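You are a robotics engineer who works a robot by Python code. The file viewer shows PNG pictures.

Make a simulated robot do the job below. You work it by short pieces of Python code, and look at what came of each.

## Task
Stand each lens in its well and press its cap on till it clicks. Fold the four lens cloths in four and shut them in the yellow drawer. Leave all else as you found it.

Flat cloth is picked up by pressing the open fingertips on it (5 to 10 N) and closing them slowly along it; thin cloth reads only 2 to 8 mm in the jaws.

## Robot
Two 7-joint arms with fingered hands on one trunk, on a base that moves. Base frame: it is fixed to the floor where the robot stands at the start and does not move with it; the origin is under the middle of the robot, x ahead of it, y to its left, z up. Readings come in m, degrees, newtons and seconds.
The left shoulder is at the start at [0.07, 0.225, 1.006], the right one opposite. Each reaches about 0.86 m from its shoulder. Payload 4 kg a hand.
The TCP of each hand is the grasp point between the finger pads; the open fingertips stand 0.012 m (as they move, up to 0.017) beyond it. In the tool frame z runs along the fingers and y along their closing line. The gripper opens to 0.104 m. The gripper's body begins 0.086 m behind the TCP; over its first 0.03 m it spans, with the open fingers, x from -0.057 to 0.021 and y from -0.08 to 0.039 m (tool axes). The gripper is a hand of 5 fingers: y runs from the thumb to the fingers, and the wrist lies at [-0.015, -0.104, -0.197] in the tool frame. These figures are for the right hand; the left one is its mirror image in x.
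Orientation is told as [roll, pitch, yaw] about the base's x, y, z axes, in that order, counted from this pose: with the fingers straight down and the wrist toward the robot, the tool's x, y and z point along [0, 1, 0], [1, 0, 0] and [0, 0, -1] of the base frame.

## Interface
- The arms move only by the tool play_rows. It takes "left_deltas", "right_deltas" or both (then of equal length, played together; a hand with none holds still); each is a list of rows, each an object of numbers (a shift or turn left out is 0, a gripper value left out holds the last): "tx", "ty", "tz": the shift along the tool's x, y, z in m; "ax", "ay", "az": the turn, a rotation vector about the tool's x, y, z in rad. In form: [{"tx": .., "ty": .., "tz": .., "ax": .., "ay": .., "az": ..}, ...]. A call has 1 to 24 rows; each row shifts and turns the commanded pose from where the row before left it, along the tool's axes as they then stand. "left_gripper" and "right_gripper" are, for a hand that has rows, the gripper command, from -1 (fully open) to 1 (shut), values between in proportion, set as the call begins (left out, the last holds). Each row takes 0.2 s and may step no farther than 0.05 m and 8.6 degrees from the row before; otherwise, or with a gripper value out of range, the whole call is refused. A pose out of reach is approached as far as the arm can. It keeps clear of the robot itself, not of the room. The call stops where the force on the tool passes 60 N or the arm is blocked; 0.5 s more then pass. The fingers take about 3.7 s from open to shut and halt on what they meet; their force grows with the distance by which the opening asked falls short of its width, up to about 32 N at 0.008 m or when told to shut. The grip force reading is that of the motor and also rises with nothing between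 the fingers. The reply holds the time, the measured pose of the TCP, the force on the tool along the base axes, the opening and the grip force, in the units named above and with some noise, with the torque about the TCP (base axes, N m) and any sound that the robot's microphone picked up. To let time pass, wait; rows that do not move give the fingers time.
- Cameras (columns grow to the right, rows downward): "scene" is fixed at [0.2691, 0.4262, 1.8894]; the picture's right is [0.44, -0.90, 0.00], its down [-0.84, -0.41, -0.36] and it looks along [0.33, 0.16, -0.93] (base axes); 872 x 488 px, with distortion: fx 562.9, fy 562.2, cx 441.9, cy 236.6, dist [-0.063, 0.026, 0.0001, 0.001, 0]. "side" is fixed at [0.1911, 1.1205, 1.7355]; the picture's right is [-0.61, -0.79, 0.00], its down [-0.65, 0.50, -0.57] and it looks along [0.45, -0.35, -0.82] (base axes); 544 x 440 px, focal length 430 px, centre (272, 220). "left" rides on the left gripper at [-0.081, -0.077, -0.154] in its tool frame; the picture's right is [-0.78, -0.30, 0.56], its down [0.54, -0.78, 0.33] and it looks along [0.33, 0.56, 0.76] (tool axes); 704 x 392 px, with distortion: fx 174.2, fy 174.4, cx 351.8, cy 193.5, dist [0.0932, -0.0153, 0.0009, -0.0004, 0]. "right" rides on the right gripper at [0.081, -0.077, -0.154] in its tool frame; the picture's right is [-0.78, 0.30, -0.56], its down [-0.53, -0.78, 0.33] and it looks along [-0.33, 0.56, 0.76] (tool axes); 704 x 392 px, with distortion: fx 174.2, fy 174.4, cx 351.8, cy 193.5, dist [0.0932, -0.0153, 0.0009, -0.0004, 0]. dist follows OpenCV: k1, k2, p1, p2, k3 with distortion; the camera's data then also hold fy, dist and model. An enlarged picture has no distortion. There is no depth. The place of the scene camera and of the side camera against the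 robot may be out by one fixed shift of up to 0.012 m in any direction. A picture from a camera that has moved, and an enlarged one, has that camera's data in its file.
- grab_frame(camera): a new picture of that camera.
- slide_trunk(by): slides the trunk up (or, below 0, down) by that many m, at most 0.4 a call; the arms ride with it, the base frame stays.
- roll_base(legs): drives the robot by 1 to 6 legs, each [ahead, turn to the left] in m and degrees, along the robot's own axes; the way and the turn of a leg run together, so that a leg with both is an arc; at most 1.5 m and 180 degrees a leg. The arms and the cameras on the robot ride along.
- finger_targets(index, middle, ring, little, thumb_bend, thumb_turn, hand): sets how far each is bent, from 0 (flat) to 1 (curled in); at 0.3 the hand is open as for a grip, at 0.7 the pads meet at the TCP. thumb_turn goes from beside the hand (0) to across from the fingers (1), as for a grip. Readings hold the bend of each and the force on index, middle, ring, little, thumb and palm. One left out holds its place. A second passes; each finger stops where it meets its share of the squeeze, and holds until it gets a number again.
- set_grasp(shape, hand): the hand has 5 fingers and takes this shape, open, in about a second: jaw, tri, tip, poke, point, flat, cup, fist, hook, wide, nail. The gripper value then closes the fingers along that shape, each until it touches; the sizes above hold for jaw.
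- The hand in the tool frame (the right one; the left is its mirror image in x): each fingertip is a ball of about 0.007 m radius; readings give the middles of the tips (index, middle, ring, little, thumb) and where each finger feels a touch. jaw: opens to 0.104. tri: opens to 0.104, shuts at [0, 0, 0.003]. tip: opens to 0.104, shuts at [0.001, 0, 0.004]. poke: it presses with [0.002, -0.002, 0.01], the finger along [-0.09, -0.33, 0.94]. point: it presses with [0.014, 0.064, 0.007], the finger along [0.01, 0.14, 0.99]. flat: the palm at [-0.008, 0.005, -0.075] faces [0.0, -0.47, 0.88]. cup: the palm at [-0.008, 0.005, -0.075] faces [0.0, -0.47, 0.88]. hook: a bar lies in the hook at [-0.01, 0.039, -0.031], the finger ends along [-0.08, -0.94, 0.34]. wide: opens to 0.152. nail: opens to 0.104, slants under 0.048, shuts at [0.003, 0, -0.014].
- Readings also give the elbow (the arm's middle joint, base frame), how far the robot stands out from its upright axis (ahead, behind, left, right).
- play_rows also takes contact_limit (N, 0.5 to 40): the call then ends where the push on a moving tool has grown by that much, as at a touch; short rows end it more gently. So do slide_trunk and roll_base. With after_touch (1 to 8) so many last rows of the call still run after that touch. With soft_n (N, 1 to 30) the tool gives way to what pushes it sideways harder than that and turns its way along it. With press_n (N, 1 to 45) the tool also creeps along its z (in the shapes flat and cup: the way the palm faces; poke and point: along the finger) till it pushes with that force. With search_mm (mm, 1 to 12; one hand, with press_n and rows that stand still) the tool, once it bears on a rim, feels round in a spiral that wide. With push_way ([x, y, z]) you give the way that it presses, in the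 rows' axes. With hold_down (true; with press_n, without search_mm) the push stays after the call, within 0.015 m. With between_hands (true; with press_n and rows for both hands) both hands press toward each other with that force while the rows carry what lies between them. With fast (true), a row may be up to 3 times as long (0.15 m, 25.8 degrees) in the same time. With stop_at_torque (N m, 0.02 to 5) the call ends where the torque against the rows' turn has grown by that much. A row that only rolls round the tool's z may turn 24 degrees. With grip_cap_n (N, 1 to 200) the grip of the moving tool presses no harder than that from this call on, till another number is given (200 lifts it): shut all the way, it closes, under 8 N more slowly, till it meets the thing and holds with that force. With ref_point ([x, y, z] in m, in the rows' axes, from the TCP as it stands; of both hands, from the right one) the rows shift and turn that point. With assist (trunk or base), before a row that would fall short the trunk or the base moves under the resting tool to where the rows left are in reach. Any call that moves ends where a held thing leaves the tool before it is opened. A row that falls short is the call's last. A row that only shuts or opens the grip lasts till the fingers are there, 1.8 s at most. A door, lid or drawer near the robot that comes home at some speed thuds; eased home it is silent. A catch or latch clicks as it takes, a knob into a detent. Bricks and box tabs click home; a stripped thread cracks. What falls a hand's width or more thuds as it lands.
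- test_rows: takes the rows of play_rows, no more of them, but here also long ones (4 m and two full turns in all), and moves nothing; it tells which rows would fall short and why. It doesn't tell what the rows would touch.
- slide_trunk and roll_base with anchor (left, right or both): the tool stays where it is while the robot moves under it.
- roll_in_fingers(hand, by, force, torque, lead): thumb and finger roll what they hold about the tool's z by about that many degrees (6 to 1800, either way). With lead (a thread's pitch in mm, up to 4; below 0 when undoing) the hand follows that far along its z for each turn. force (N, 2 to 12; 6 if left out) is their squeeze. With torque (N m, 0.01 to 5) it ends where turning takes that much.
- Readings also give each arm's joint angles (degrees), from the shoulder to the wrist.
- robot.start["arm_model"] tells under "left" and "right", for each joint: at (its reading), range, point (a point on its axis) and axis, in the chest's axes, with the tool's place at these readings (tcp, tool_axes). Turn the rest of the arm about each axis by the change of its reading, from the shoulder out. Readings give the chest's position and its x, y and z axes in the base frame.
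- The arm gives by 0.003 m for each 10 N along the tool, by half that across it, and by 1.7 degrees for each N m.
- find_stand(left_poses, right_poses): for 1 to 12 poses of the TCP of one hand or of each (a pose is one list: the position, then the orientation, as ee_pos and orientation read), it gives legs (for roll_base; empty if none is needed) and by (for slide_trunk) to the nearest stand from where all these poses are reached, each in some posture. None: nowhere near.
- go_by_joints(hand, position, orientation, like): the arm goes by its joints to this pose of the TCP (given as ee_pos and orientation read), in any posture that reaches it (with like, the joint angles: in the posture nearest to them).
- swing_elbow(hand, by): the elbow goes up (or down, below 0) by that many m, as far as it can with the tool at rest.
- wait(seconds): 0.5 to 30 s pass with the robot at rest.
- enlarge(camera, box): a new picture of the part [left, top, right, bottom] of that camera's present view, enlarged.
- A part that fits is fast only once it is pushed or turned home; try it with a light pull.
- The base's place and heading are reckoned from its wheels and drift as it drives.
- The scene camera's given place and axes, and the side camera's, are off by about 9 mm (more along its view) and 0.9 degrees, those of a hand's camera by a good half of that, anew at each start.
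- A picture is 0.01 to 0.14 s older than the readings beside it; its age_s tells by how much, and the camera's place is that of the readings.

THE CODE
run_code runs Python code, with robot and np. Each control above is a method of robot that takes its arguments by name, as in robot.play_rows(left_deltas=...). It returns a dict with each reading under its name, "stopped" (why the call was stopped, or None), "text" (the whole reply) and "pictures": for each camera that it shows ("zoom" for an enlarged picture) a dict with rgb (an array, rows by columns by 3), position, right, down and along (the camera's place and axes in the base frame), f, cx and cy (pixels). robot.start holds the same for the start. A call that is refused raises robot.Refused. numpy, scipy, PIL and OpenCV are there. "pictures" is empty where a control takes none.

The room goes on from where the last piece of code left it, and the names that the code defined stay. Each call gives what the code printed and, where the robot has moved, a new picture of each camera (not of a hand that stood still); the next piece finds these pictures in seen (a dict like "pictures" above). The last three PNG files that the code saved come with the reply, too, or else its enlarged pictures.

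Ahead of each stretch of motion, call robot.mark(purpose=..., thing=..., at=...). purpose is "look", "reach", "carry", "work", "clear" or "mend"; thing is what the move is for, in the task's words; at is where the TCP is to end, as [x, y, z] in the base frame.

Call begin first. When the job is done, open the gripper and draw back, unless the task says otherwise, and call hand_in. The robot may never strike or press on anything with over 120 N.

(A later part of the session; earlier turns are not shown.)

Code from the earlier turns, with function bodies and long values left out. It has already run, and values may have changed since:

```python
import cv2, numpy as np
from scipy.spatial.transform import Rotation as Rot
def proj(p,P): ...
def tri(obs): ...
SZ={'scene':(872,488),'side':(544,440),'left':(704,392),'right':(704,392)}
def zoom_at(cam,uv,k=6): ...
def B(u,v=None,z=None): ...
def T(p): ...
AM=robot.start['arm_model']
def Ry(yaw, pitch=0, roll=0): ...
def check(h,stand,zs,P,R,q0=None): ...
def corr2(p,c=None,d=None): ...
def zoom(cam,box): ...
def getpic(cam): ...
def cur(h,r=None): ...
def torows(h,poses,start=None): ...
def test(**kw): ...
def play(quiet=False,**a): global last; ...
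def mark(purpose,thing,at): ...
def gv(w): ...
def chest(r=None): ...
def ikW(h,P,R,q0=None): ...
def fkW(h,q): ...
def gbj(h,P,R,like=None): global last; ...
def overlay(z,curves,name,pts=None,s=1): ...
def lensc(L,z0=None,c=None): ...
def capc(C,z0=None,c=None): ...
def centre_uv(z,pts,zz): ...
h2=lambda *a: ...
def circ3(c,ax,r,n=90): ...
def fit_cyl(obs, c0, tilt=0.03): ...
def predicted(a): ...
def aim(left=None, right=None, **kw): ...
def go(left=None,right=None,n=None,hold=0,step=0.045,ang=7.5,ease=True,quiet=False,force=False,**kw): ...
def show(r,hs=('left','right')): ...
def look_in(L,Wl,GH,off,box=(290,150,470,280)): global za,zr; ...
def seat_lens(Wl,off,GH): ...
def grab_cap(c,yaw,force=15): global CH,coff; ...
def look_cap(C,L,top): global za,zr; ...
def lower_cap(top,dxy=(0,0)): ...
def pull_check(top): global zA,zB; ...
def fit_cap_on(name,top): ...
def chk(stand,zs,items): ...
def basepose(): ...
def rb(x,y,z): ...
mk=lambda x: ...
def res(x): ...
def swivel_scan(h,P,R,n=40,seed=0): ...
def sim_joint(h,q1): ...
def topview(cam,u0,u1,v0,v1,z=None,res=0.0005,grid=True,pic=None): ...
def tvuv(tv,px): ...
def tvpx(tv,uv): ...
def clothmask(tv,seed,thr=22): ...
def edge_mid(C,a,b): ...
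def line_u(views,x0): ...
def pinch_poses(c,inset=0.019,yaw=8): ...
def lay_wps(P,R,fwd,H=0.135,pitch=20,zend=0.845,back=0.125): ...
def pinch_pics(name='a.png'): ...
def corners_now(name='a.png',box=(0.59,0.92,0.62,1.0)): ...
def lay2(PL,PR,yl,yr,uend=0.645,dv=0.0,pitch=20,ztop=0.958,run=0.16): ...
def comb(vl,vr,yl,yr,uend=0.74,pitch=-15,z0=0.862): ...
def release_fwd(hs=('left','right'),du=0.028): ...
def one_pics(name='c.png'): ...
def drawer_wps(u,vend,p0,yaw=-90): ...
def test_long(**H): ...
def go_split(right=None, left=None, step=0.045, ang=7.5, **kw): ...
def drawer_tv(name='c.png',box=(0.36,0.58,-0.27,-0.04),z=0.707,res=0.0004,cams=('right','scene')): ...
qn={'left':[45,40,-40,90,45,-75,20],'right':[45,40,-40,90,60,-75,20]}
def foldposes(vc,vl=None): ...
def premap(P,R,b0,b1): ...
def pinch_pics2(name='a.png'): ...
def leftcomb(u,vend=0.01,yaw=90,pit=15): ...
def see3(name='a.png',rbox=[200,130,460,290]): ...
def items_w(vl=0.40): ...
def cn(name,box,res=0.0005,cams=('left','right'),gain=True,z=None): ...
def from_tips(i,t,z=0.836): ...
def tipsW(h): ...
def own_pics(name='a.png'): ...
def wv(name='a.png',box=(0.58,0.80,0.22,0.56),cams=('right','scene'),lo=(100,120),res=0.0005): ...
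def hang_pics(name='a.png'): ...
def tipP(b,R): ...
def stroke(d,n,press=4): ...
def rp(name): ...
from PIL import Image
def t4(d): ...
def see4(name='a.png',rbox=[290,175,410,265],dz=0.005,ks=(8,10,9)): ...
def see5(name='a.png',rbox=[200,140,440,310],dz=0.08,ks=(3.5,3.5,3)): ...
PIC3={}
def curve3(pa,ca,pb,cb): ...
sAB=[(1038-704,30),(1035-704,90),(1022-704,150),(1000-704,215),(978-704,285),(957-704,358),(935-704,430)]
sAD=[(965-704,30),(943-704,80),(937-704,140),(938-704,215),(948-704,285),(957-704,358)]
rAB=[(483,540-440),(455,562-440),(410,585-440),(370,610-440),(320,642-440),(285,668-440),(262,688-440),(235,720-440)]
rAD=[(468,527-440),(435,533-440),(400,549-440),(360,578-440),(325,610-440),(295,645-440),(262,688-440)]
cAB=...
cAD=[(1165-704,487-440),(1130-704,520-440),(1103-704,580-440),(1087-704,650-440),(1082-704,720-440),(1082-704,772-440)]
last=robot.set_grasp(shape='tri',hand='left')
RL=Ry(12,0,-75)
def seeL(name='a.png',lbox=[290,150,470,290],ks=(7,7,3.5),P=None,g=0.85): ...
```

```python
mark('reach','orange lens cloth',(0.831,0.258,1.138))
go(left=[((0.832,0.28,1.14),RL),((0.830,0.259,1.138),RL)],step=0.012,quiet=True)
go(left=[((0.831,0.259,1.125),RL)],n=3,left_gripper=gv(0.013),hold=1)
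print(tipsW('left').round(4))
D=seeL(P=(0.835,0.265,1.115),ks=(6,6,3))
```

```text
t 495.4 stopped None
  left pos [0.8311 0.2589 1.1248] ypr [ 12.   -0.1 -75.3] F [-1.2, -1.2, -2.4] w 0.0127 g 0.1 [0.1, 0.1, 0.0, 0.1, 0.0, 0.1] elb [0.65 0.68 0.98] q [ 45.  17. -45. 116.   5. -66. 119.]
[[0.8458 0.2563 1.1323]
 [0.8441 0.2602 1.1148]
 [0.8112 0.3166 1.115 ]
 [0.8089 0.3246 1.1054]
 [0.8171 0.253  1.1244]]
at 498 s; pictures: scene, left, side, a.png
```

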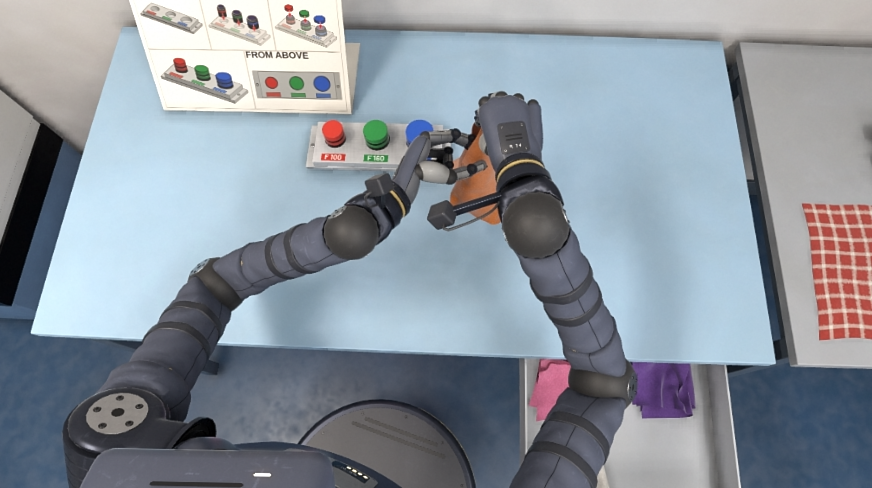

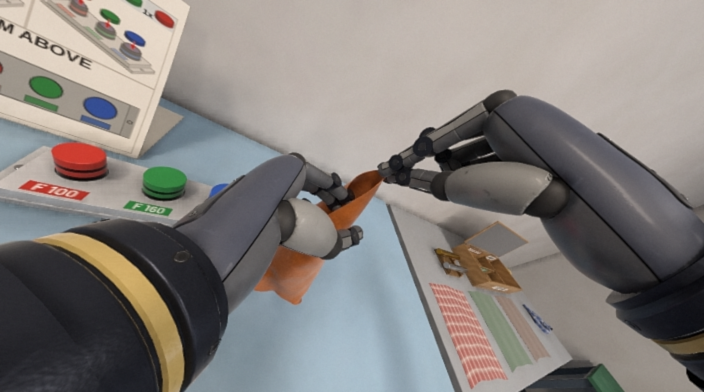

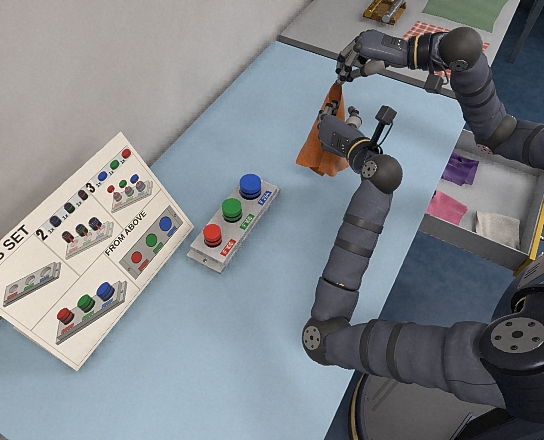

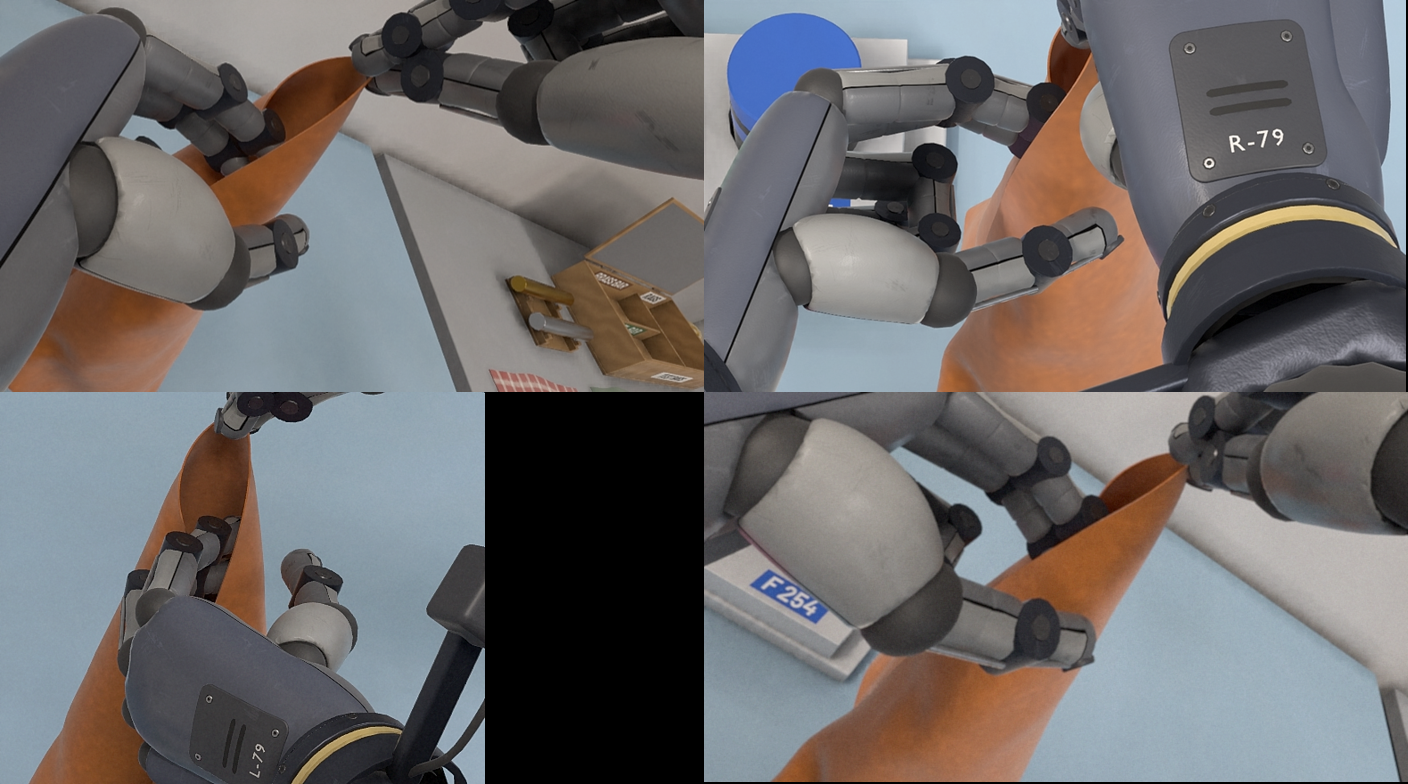

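```python
mark('reach','orange lens cloth',(0.825,0.283,0.992))
go(left=[((0.829,0.268,1.06),RL),((0.825,0.283,0.992),RL)],step=0.016,hold=1)
print(tipsW('left').round(4))
D=seeL(P=(0.83,0.29,0.98),ks=(6,6,3))
```

```text
t 500.1 stopped None
  left pos [0.8244 0.2828 0.9915] ypr [ 11.9   0.5 -74.8] F [-0.8, -2.9, -1.3] w 0.0127 g 0.0 [0.0, 0.1, 0.1, 0.0, 0.0, 0.0] elb [0.59 0.73 0.93] q [ 28.  23. -48. 113.  -9. -47. 125.]
[[0.839  0.2801 0.9991]
 [0.8375 0.2842 0.9816]
 [0.8046 0.3406 0.9822]
 [0.8025 0.3488 0.9727]
 [0.8116 0.2772 0.9905]]
at 500 s; pictures: scene, left, side, a.png
```

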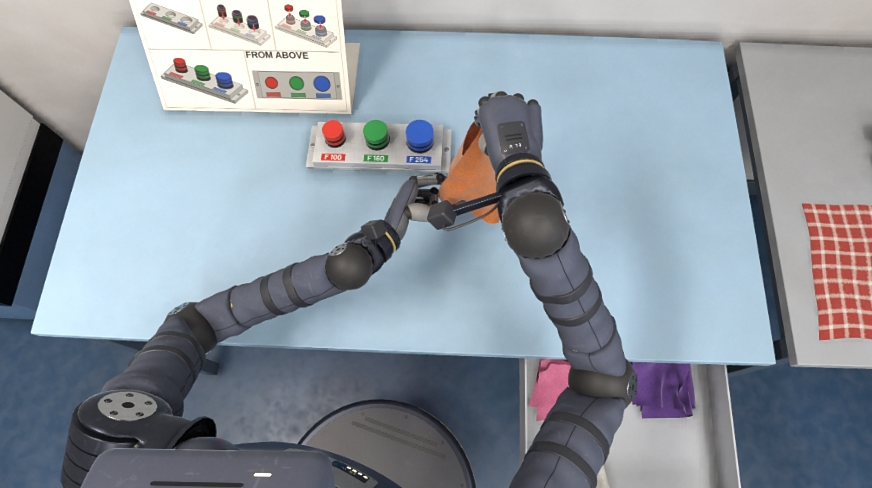

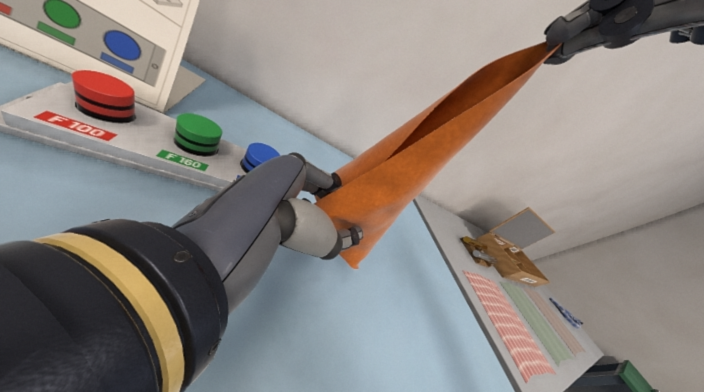

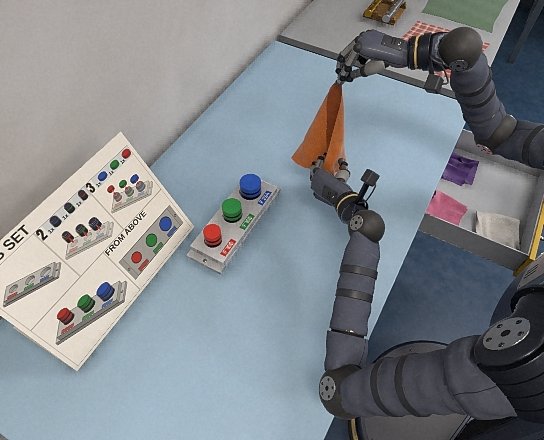

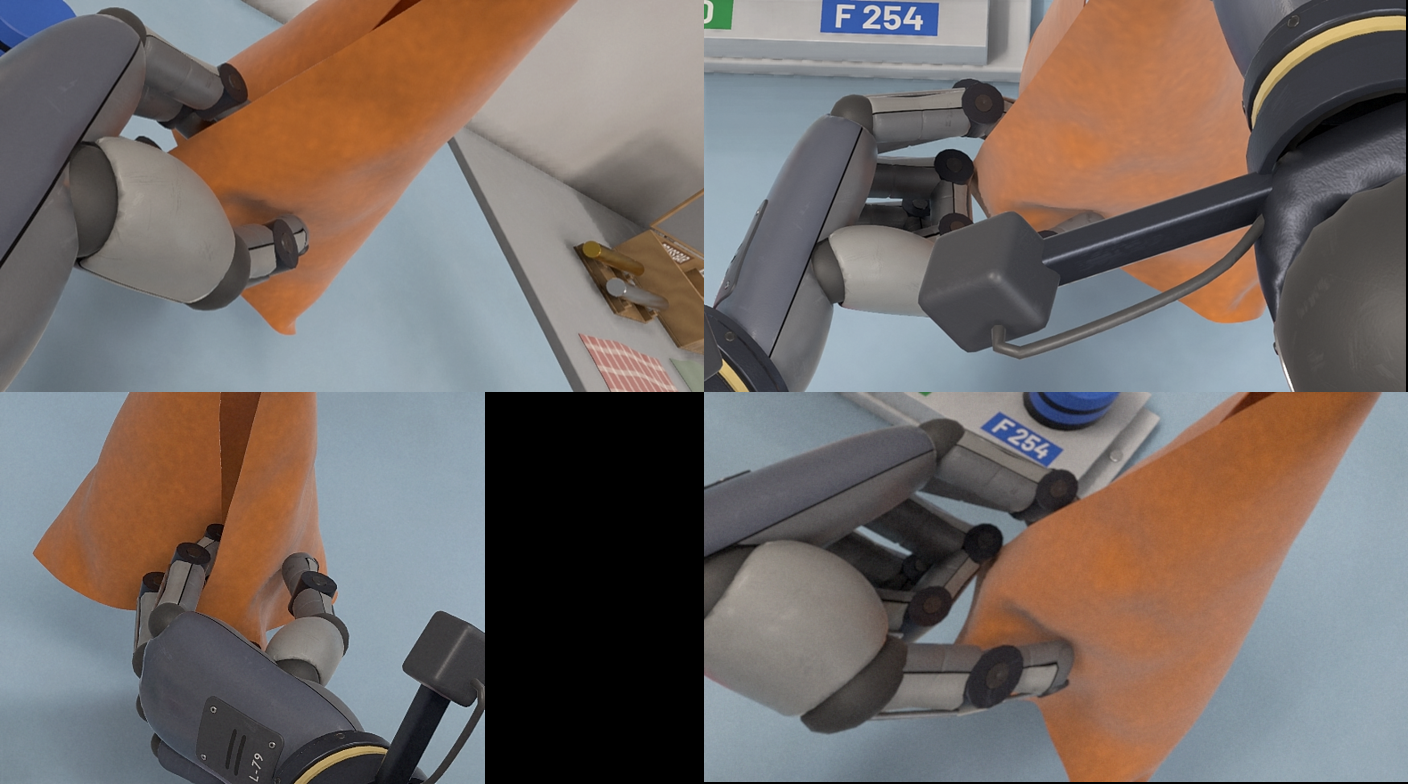

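```python
mark('reach','orange lens cloth',(0.826,0.305,0.976))
go(left=[((0.826,0.305,0.976),RL)],step=0.008,hold=1)
print(tipsW('left').round(4))
D=seeL(P=(0.83,0.31,0.965),ks=(9,9,5),lbox=[300,175,410,265])
```

```text
t 501.8 stopped None
  left pos [0.8258 0.3056 0.9756] ypr [ 11.9  -0.1 -75.2] F [-0.6, -2.3, -2.6] w 0.0127 g 0.1 [0.1, 0.0, 0.1, 0.1, 0.0, 0.0] elb [0.57 0.75 0.92] q [ 25.  26. -46. 114.  -9. -43. 126.]
[[0.8405 0.303  0.9831]
 [0.8388 0.3069 0.9656]
 [0.806  0.3633 0.966 ]
 [0.8038 0.3713 0.9564]
 [0.813  0.2999 0.9747]]
at 502 s; pictures: scene, left, side, a.png
```

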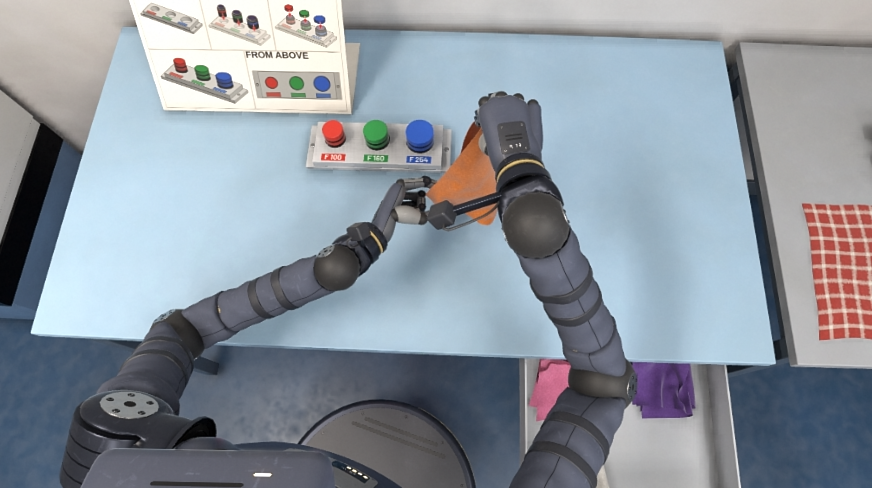

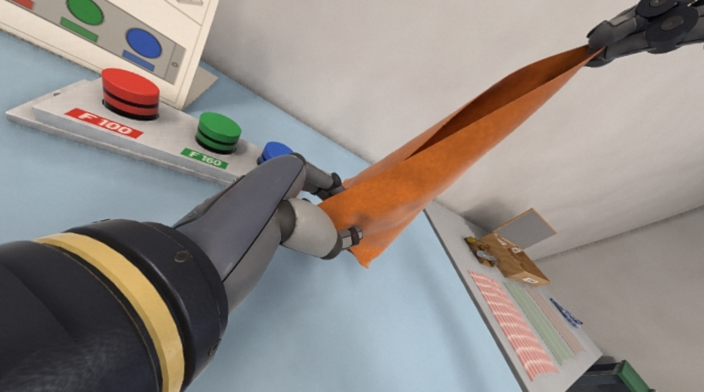

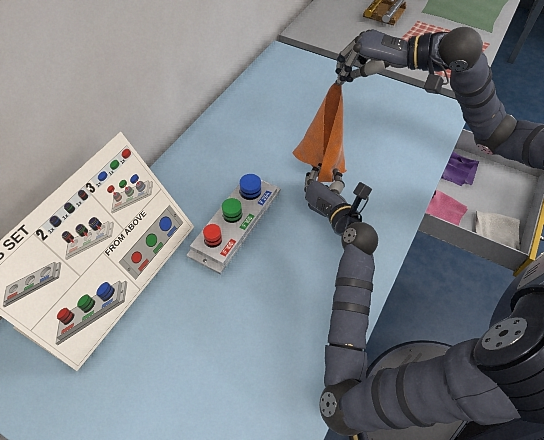

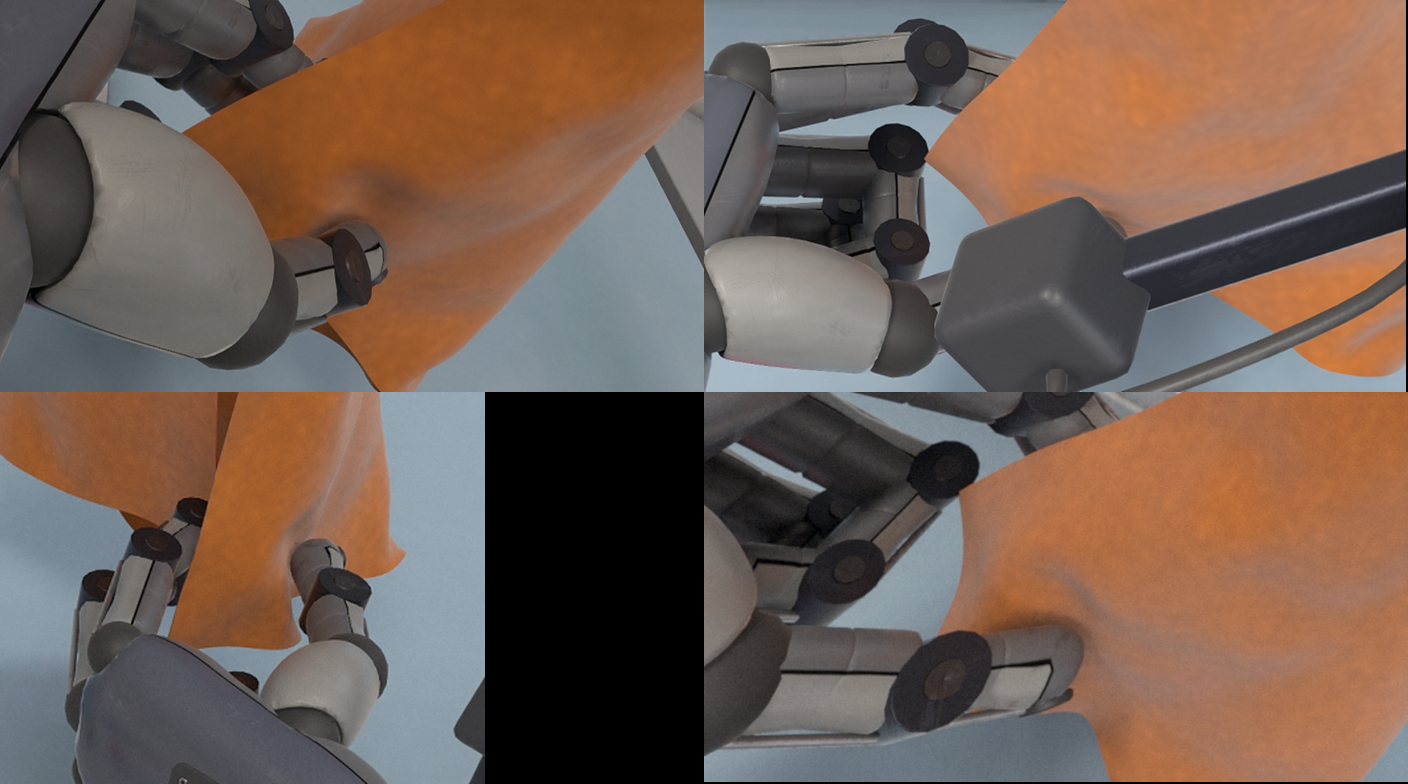

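```python
def tD(D,d):
    # d: cam -> (x,y) in the 2x2 montage of seeL
    off={'left':(0,0),'scene':(704,0),'side':(0,392),'right':(704,392)}; obs=[]
    for c,(x,y) in d.items():
        h,w=D[c]['rgb'].shape[:2]
        if c=='left': sx,sy=w/704,h/392
        else: s=max(w/704,h/392,1); sx=sy=s
        obs.append((corr2(D[c]),np.array([(x-off[c][0])*sx,(y-off[c][1])*sy])))
    X,r=tri(obs); return T(X).round(4),r
Bc,r=tD(D,{'scene':(927,158),'right':(961,492),'side':(168,637)}); print(Bc,r)
p,R=cur('left'); print(R.T@(Bc-p), np.linalg.norm(Bc-cur('right')[0]))
S,r=tD(D,{'right':(945,630),'side':(290,648)}); print(S,r,R.T@(S-p))
```

```text
[0.8389 0.3424 0.9688] [0.0007, 0.0018, 0.0021]
[ 0.015   0.0204 -0.0305] 0.23992027178391515
[0.8118 0.3229 0.9653] [0.0031, 0.0031] [ 0.015  -0.0102 -0.0165]
at 502 s; pictures: none, as the robot has not moved
```

```python
go(left=[((0.817,0.304,0.978),RL)],n=3,left_gripper=gv(0.032),hold=2)
print(tipsW('left').round(4))
D=seeL(P=(0.83,0.31,0.965),ks=(9,9,5),lbox=[300,175,410,265])
```

```text
t 503.2 stopped None
  left pos [0.8168 0.3042 0.9775] ypr [ 12.2  -0.1 -74.9] F [-0.4, -1.4, -0.6] w 0.0304 g 0.2 [0.0, 0.1, 0.0, 0.2, 0.1, 0.1] elb [0.57 0.75 0.92] q [ 24.  26. -46. 115. -10. -45. 126.]
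[[0.8407 0.3028 0.9847]
 [0.8396 0.3081 0.9675]
 [0.7966 0.3619 0.9682]
 [0.7943 0.37   0.9586]
 [0.7938 0.2961 0.9766]]
at 505 s; pictures: scene, left, side, a.png
```

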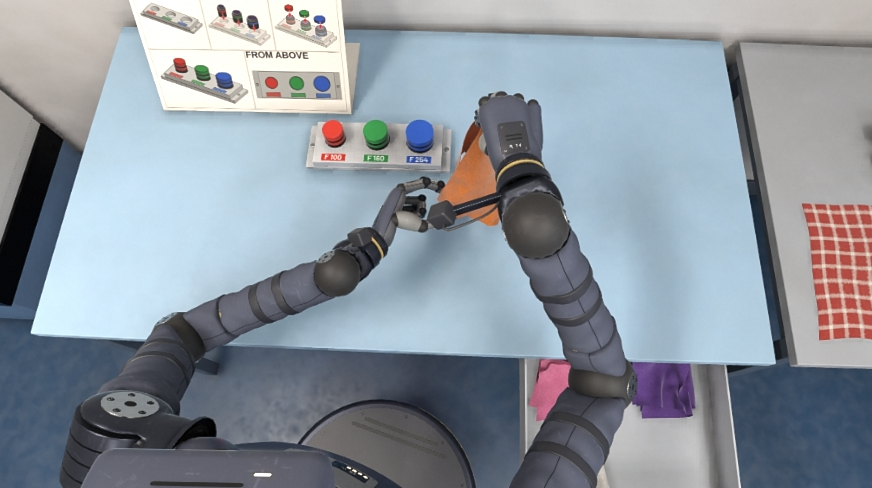

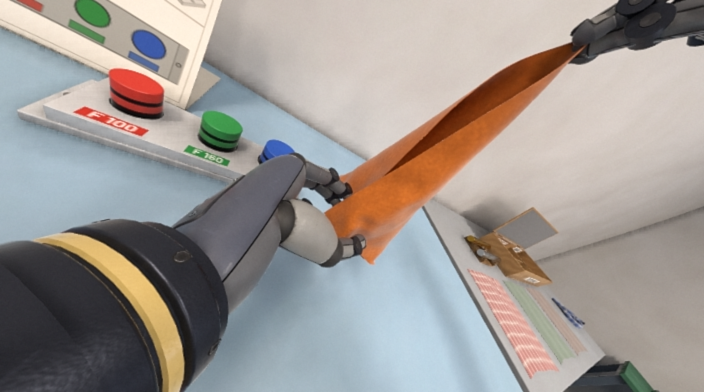

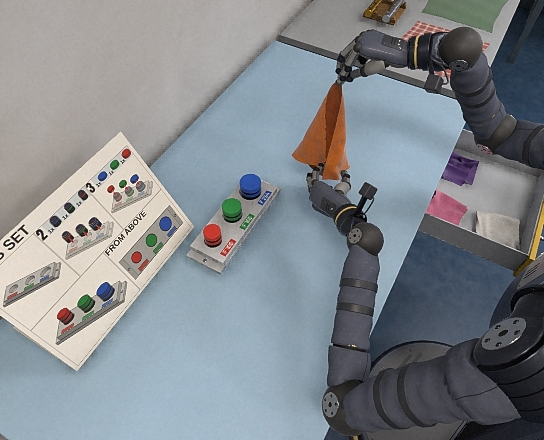

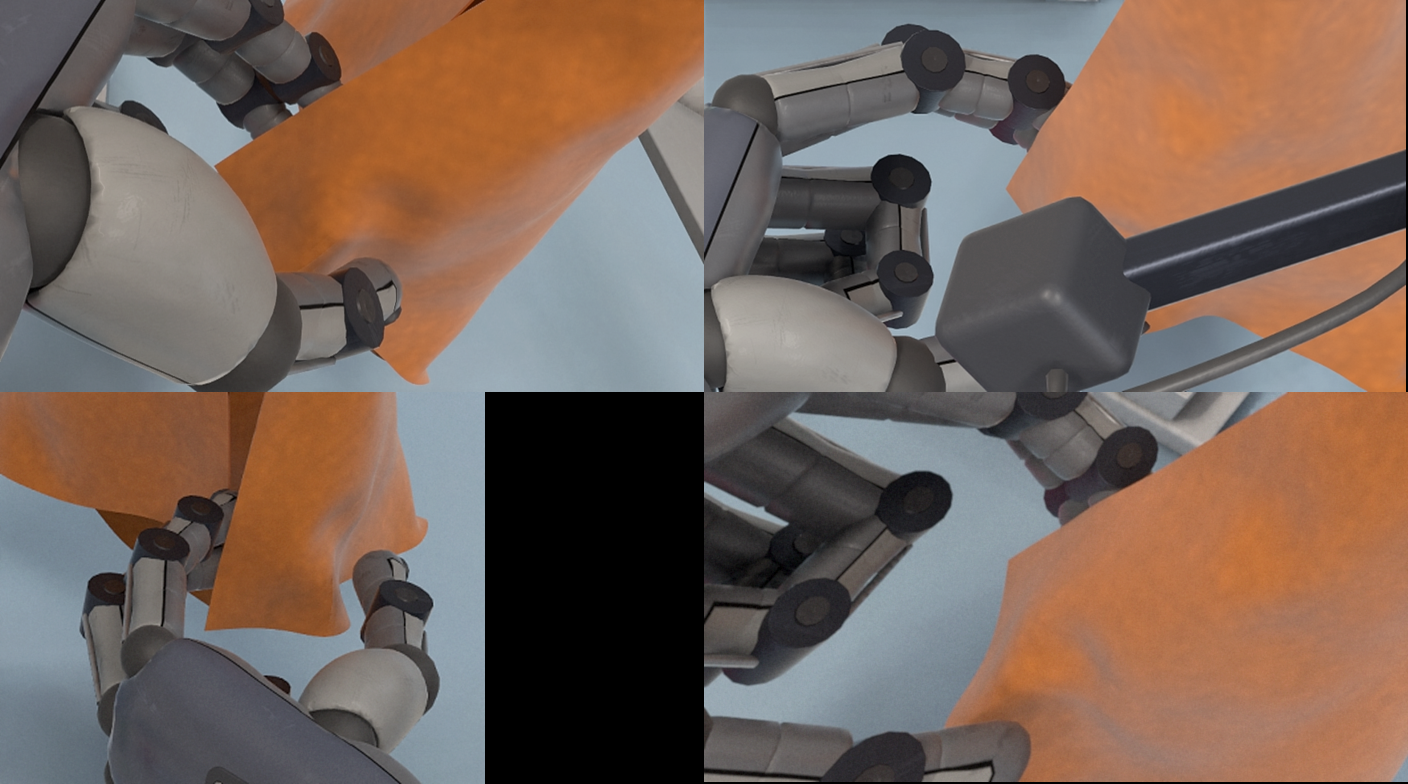

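```python
Bc,r=tD(D,{'scene':(1006,188),'right':(1009,561),'side':(206,630)}); print(Bc,r)
p,R=cur('left'); print(R.T@(Bc-p), np.linalg.norm(Bc-cur('right')[0]))
S,r=tD(D,{'right':(950,718),'side':(342,633)}); print(S,r,R.T@(S-p))
print(last['left_fingertips'])
```

```text
[0.836  0.3233 0.9568] [0.0009, 0.0008, 0.0001]
[ 0.0237  0.0229 -0.0087] 0.24481748937659184
[0.8007 0.3092 0.9641] [0.0026, 0.0026] [ 0.0151 -0.0146 -0.0045]
[[-0.0087, 0.0231, 0.0044], [0.0093, 0.0232, 0.0036], [0.0248, -0.0075, -0.0561], [0.0362, -0.008, -0.0617], [0.0001, -0.0241, 0.0032]]
at 505 s; pictures: none, as the robot has not moved
```

```python
f0=tipsW('left')[:2].mean(0); print(f0)
def tcp_for(f,R,w): return np.array(f)-R@np.array([0,w/2+0.0077,0.004])
R1=Ry(-8,0,-75); R2=Ry(-28,0,-75)
w=[(tcp_for(f0+[0,0,-0.003],R1,0.04),R1),(tcp_for(f0+[0.001,0.001,-0.006],R2,0.04),R2)]
print(w[0][0],w[1][0])
mark('reach','orange lens cloth',w[1][0])
go(left=w,left_gripper=gv(0.04),hold=1)
print(tipsW('left').round(4))
D=seeL(P=(0.83,0.31,0.965),ks=(9,9,5),lbox=[300,175,410,265])
```

```text
[0.8402 0.3054 0.9761]
[0.8133 0.3131 0.9741] [0.8185 0.3228 0.9711]
t 507.1 stopped None
  left pos [0.8188 0.3233 0.9711] ypr [-27.7  -0.1 -75.1] F [-0.3, -3.2, -4.0] w 0.0375 g 0.1 [0.0, 0.1, 0.0, 0.0, 0.0, 0.0] elb [0.7  0.8  1.13] q [  78.   44. -106.   93.   37.   15.  120.]
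[[0.8407 0.305  0.9785]
 [0.8417 0.3095 0.9609]
 [0.8403 0.3804 0.9616]
 [0.8438 0.388  0.952 ]
 [0.7923 0.3336 0.9703]]
at 508 s; pictures: scene, left, side, a.png
```

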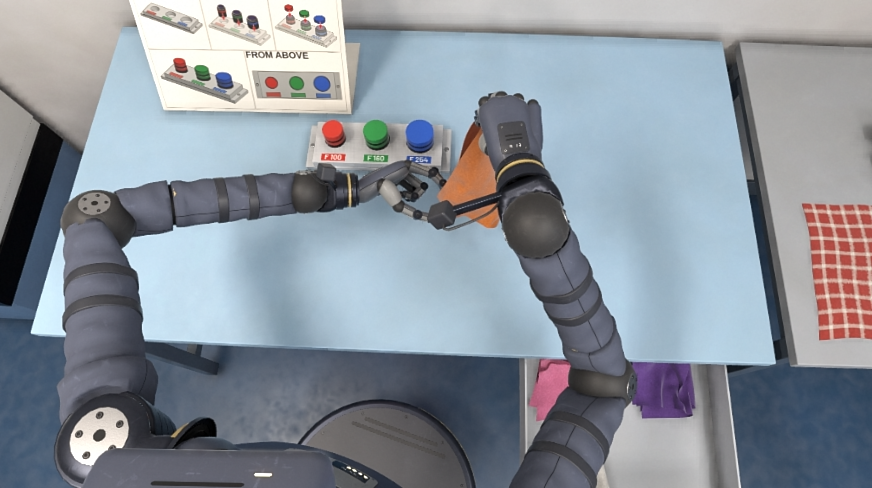

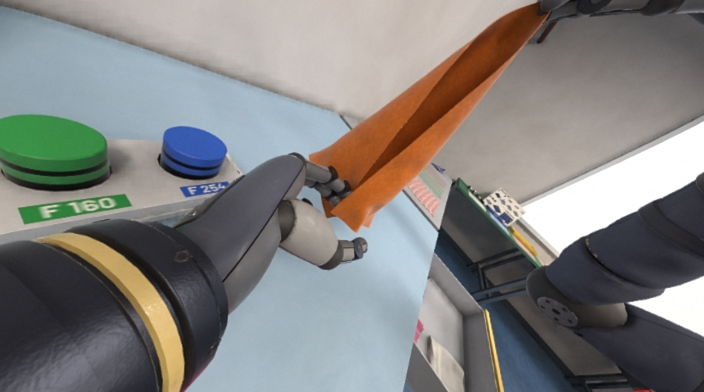

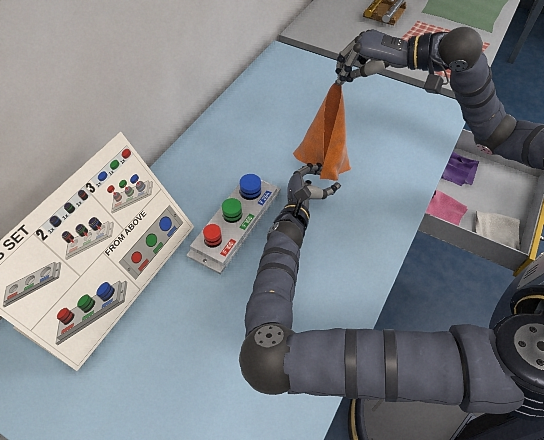

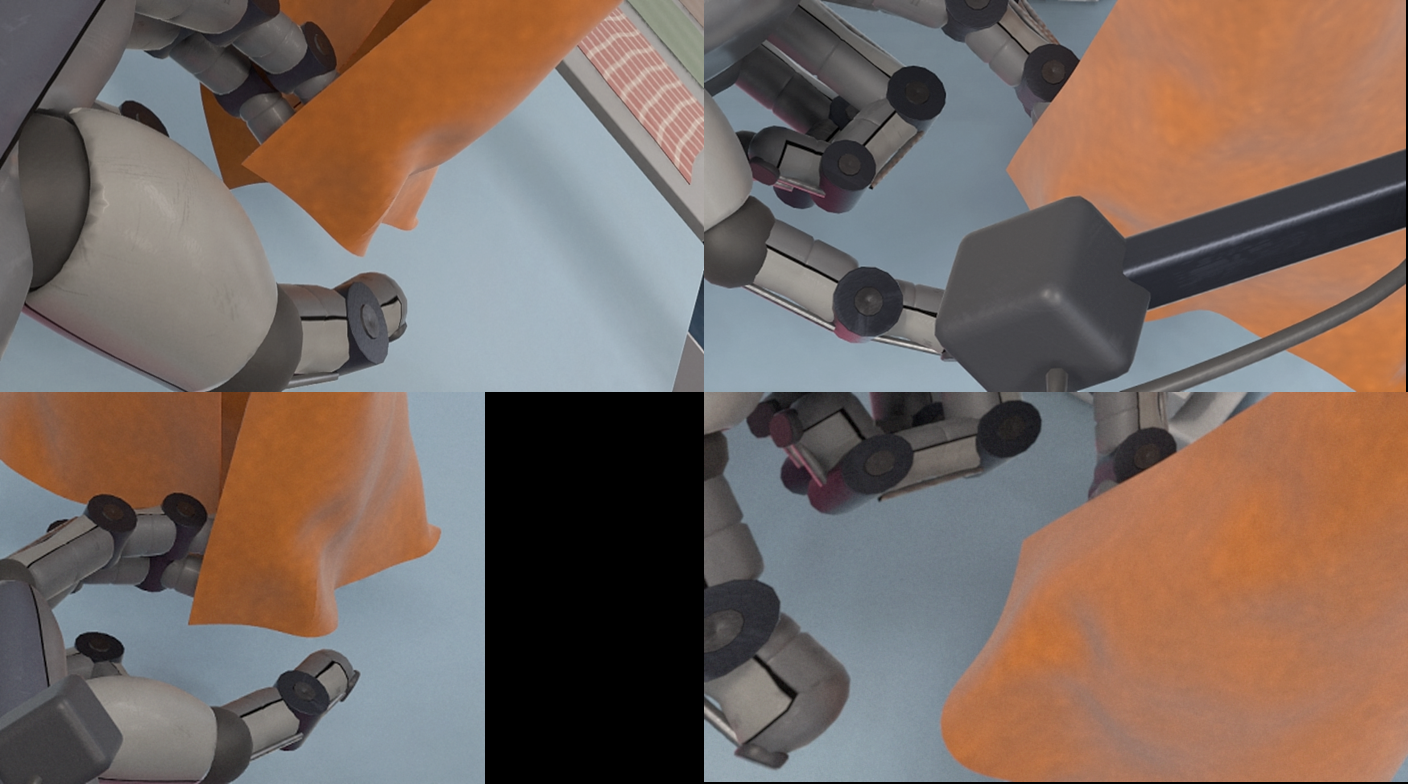

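```python
Bc,r=tD(D,{'scene':(1006,168),'right':(1024,540),'side':(189,624),'left':(242,163)}); print(Bc,r)
p,R=cur('left'); print(R.T@(Bc-p), np.linalg.norm(Bc-cur('right')[0]))
S,r=tD(D,{'right':(943,715),'side':(322,636),'left':(362,255)}); print(S,r,R.T@(S-p))
print('A dir',R.T@(cur('right')[0]-Bc))
print(last['left_fingertips'])
```

```text
[0.8418 0.3237 0.9562] [0.0008, 0.0008, 0.0005, 0.0004]
[ 0.0172  0.0202 -0.0069] 0.24515597171262188
[0.8042 0.3105 0.9596] [0.001, 0.0004, 0.0006] [ 0.0065 -0.007   0.0205]
A dir [-0.2417  0.041  -0.0007]
[[-0.0088, 0.0278, 0.0039], [0.0094, 0.0267, 0.0041], [0.0248, -0.0075, -0.0561], [0.0362, -0.008, -0.0617], [0.0, -0.0283, 0.0033]]
at 508 s; pictures: none, as the robot has not moved
```

```python
p,R=cur('left'); P=p+R@np.array([-0.002,0.016,0.003])
mark('reach','orange lens cloth',P)
go(left=[(P,R2)],n=6,hold=3,left_gripper=1.0,grip_cap_n=12)
print(last['left_fingertips'])
D=seeL(P=(0.83,0.31,0.965),ks=(9,9,5),lbox=[300,175,410,265])
```

```text
t 509.8 stopped None
  left pos [0.8311 0.3135 0.9719] ypr [-28.2  -0.2 -75.1] F [-1.8, -2.2, -2.8] w 0.0 g 11.1 [0.1, 0.1, 0.0, 0.0, 0.1, 0.0] elb [0.71 0.79 1.14] q [  80.   41. -108.   89.   36.   17.  123.]
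[[-0.0102, 0.0027, 0.0039], [0.0089, 0.0048, 0.005], [0.0248, -0.0075, -0.0561], [0.0362, -0.008, -0.0617], [0.0002, -0.0075, 0.0037]]
at 512 s; pictures: scene, left, side, a.png
```

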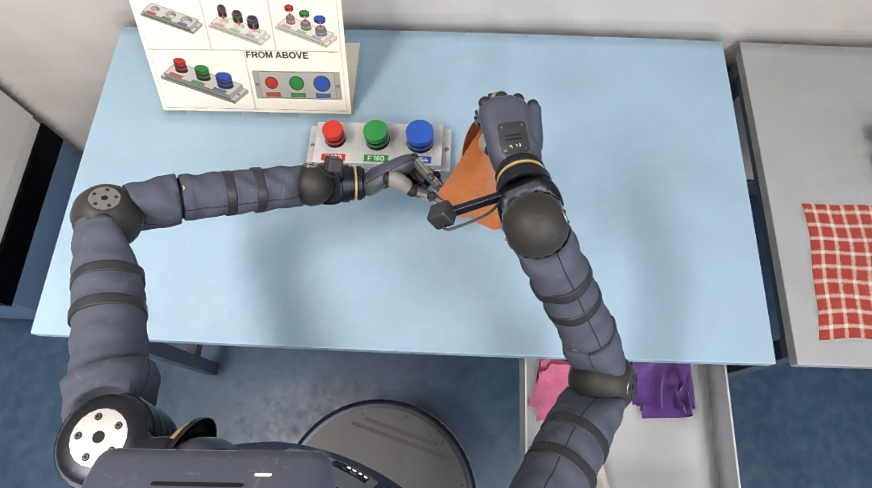

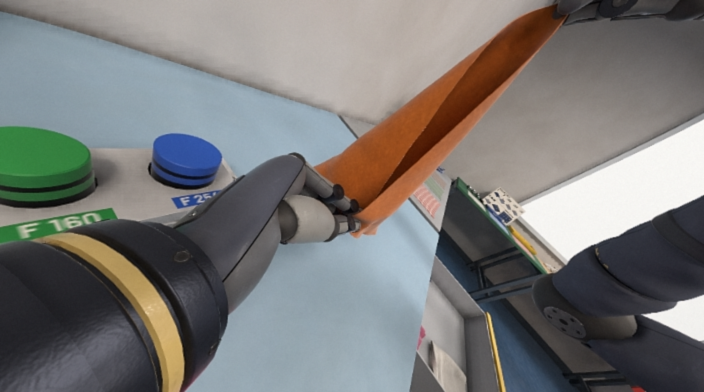

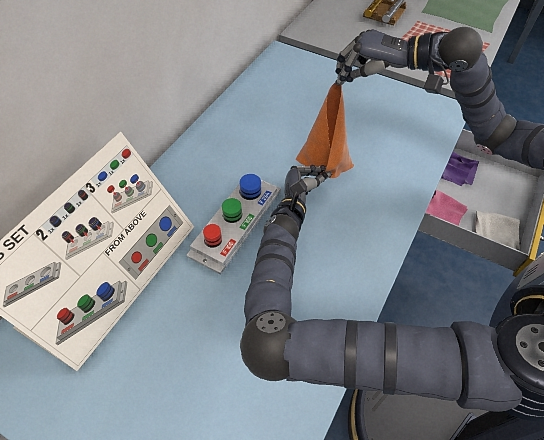

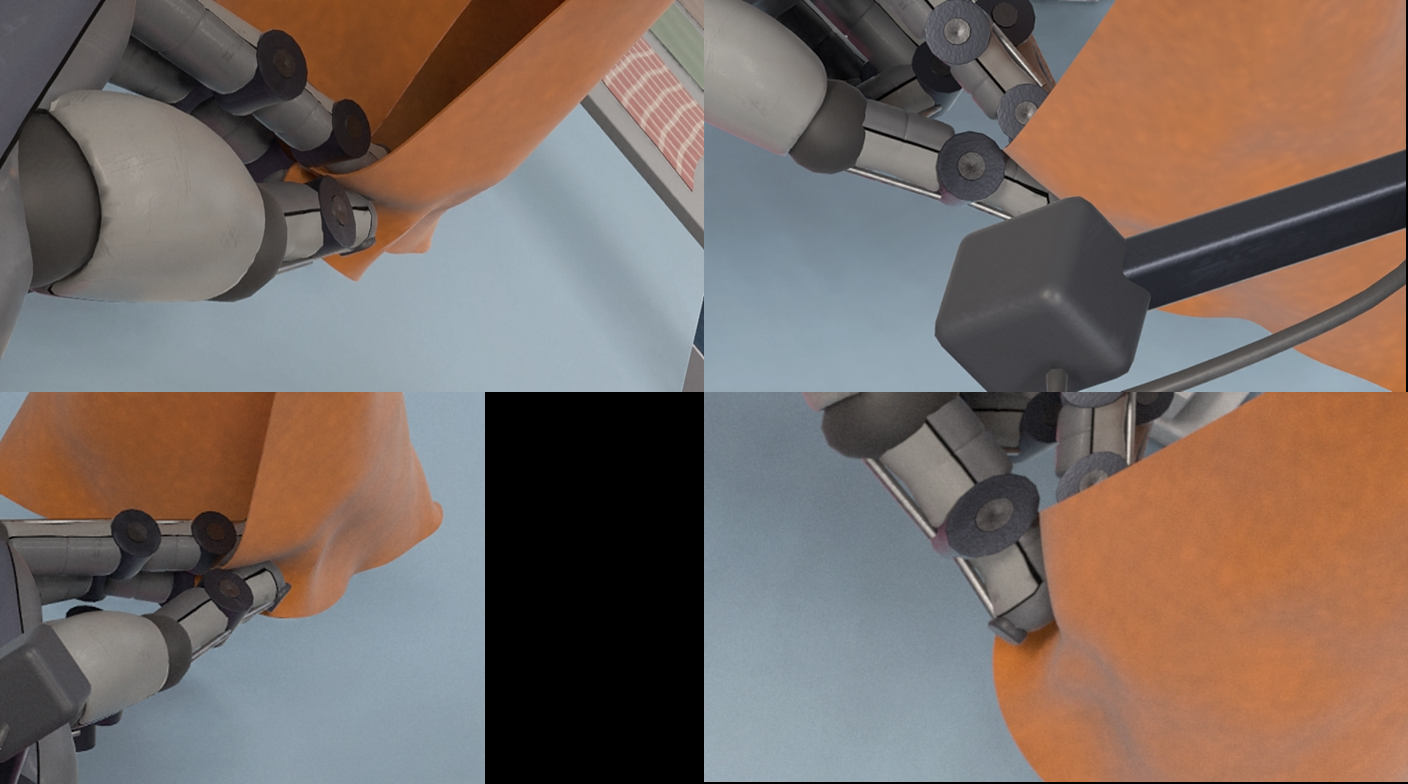

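```python
pr,Rr=cur('right'); pl,Rl=cur('left'); d0=pl-pr; print(np.linalg.norm(d0))
wl=[];wr=[]
for s in (0.25,0.5,0.75,1.0):
    ang=np.radians(73*(1-s)); Ld=0.222 if s>0.3 else 0.224
    d=np.array([-0.019*(1-s),np.cos(ang)*Ld,-np.sin(ang)*Ld]); d*=Ld/np.linalg.norm(d)
    mid=np.array([0.84-0.05*s,0.282+0.038*s,1.081+0.03*min(1,2*s)])
    wl.append((mid+d/2,Ry(-28+14*s,22*s,-75*(1-s)))); wr.append((mid-d/2,Ry(10+4*s,35-13*s,0)))
print([w[0].round(3) for w in wl],[w[0].round(3) for w in wr])
a,ok,t=aim(left=wl,right=wr,n=16); print(ok,t)
```

```text
0.22778476683044446
[array([0.82 , 0.356, 1.005]), array([0.81 , 0.39 , 1.045]), array([0.8  , 0.416, 1.076]), array([0.79 , 0.431, 1.111])] [array([0.835, 0.227, 1.187]), array([0.82 , 0.212, 1.177]), array([0.805, 0.205, 1.146]), array([0.79 , 0.209, 1.111])]
True every row is in reach
at 512 s; pictures: scene, side
```

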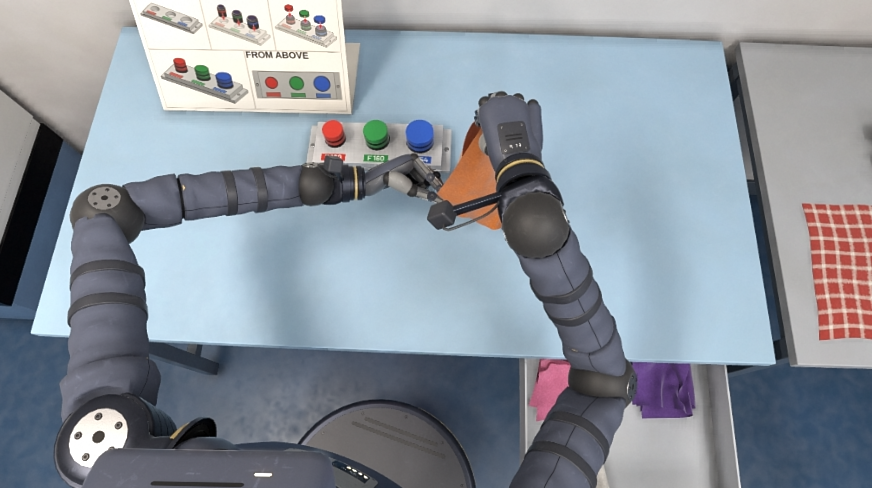

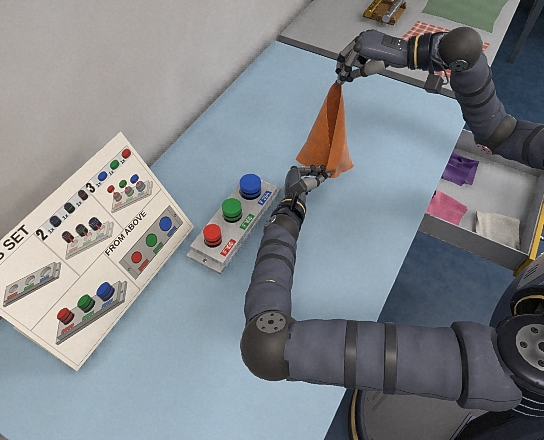

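```python
from scipy.spatial.transform import Slerp
def sync(wl,wr,n,hold=0,ease=True):
    # waypoints of both hands pass at the same moments
    out={}
    s=np.linspace(0,1,n+1)[1:]
    if ease: s=0.5*s+0.5*(0.5-0.5*np.cos(np.pi*s))
    for h,w in(('left',wl),('right',wr)):
        p,R=cur(h); Ps=np.array([p]+[np.array(x[0],float) for x in w]); Rs=Rot.from_matrix([R]+[x[1] for x in w]); k=np.linspace(0,1,len(Ps))
        from scipy.interpolate import PchipInterpolator as PI
        out[h]=list(zip(PI(k,Ps)(s),Slerp(k,Rs)(s).as_matrix()))
    d=[np.linalg.norm(a[0]-b[0]) for a,b in zip(out['left'],out['right'])]
    return {h+'_deltas':torows(h,out[h])+[{'tx':0.0}]*hold for h in out},(round(min(d),4),round(max(d),4))
a,dd=sync(wl,wr,16,hold=2); print(dd); t=robot.test_rows(**a)['text']; print(t[:60])
if t.startswith('every'):
    mark('work','orange lens cloth',(0.79,0.32,1.11))
    play(**a)
def two(name='a.png',dz=0.12,ks=(3,3.2)):
    p=(cur('left')[0]+cur('right')[0])/2; M=Image.new('RGB',(1408,784))
    M.paste(Image.fromarray(getpic('left')['rgb']),(0,0)); M.paste(Image.fromarray(getpic('right')['rgb']),(704,0))
    for i,(c,k) in enumerate(zip(('scene','side'),ks)):
        uv=proj(corr2(getpic(c)),B(p-[0,0,dz])); im=Image.fromarray(zoom_at(c,uv,k)['rgb']); im.thumbnail((704,392)); M.paste(im,(704*i,392))
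    M.save(name)
two()
```

```text
(np.float64(0.2216), np.float64(0.2268))
every row is in reach
left fingertips at the last pose, as n
t 516.1 stopped None
  left pos [0.789  0.4315 1.1116] ypr [-14.1  22.3   0. ] F [1.8, -1.8, -0.9] w 0.0 g 12.1 [0.0, 0.1, 0.0, 0.0, 0.0, 0.1] elb [0.65 0.77 1.38] q [ 134.   35. -122.  133.   51.  -74.  110.]
  right pos [0.7896 0.209  1.1108] ypr [14.  22.2 -0.1] F [0.6, 0.3, -0.4] w 0.0 g 12.1 [0.0, 0.0, 0.0, 0.1, 0.0, 0.0] elb [0.47 0.03 1.02] q [ 51.  26. -25. 117.  43. -86.  18.]
at 517 s; pictures: scene, right, left, side, a.png
```

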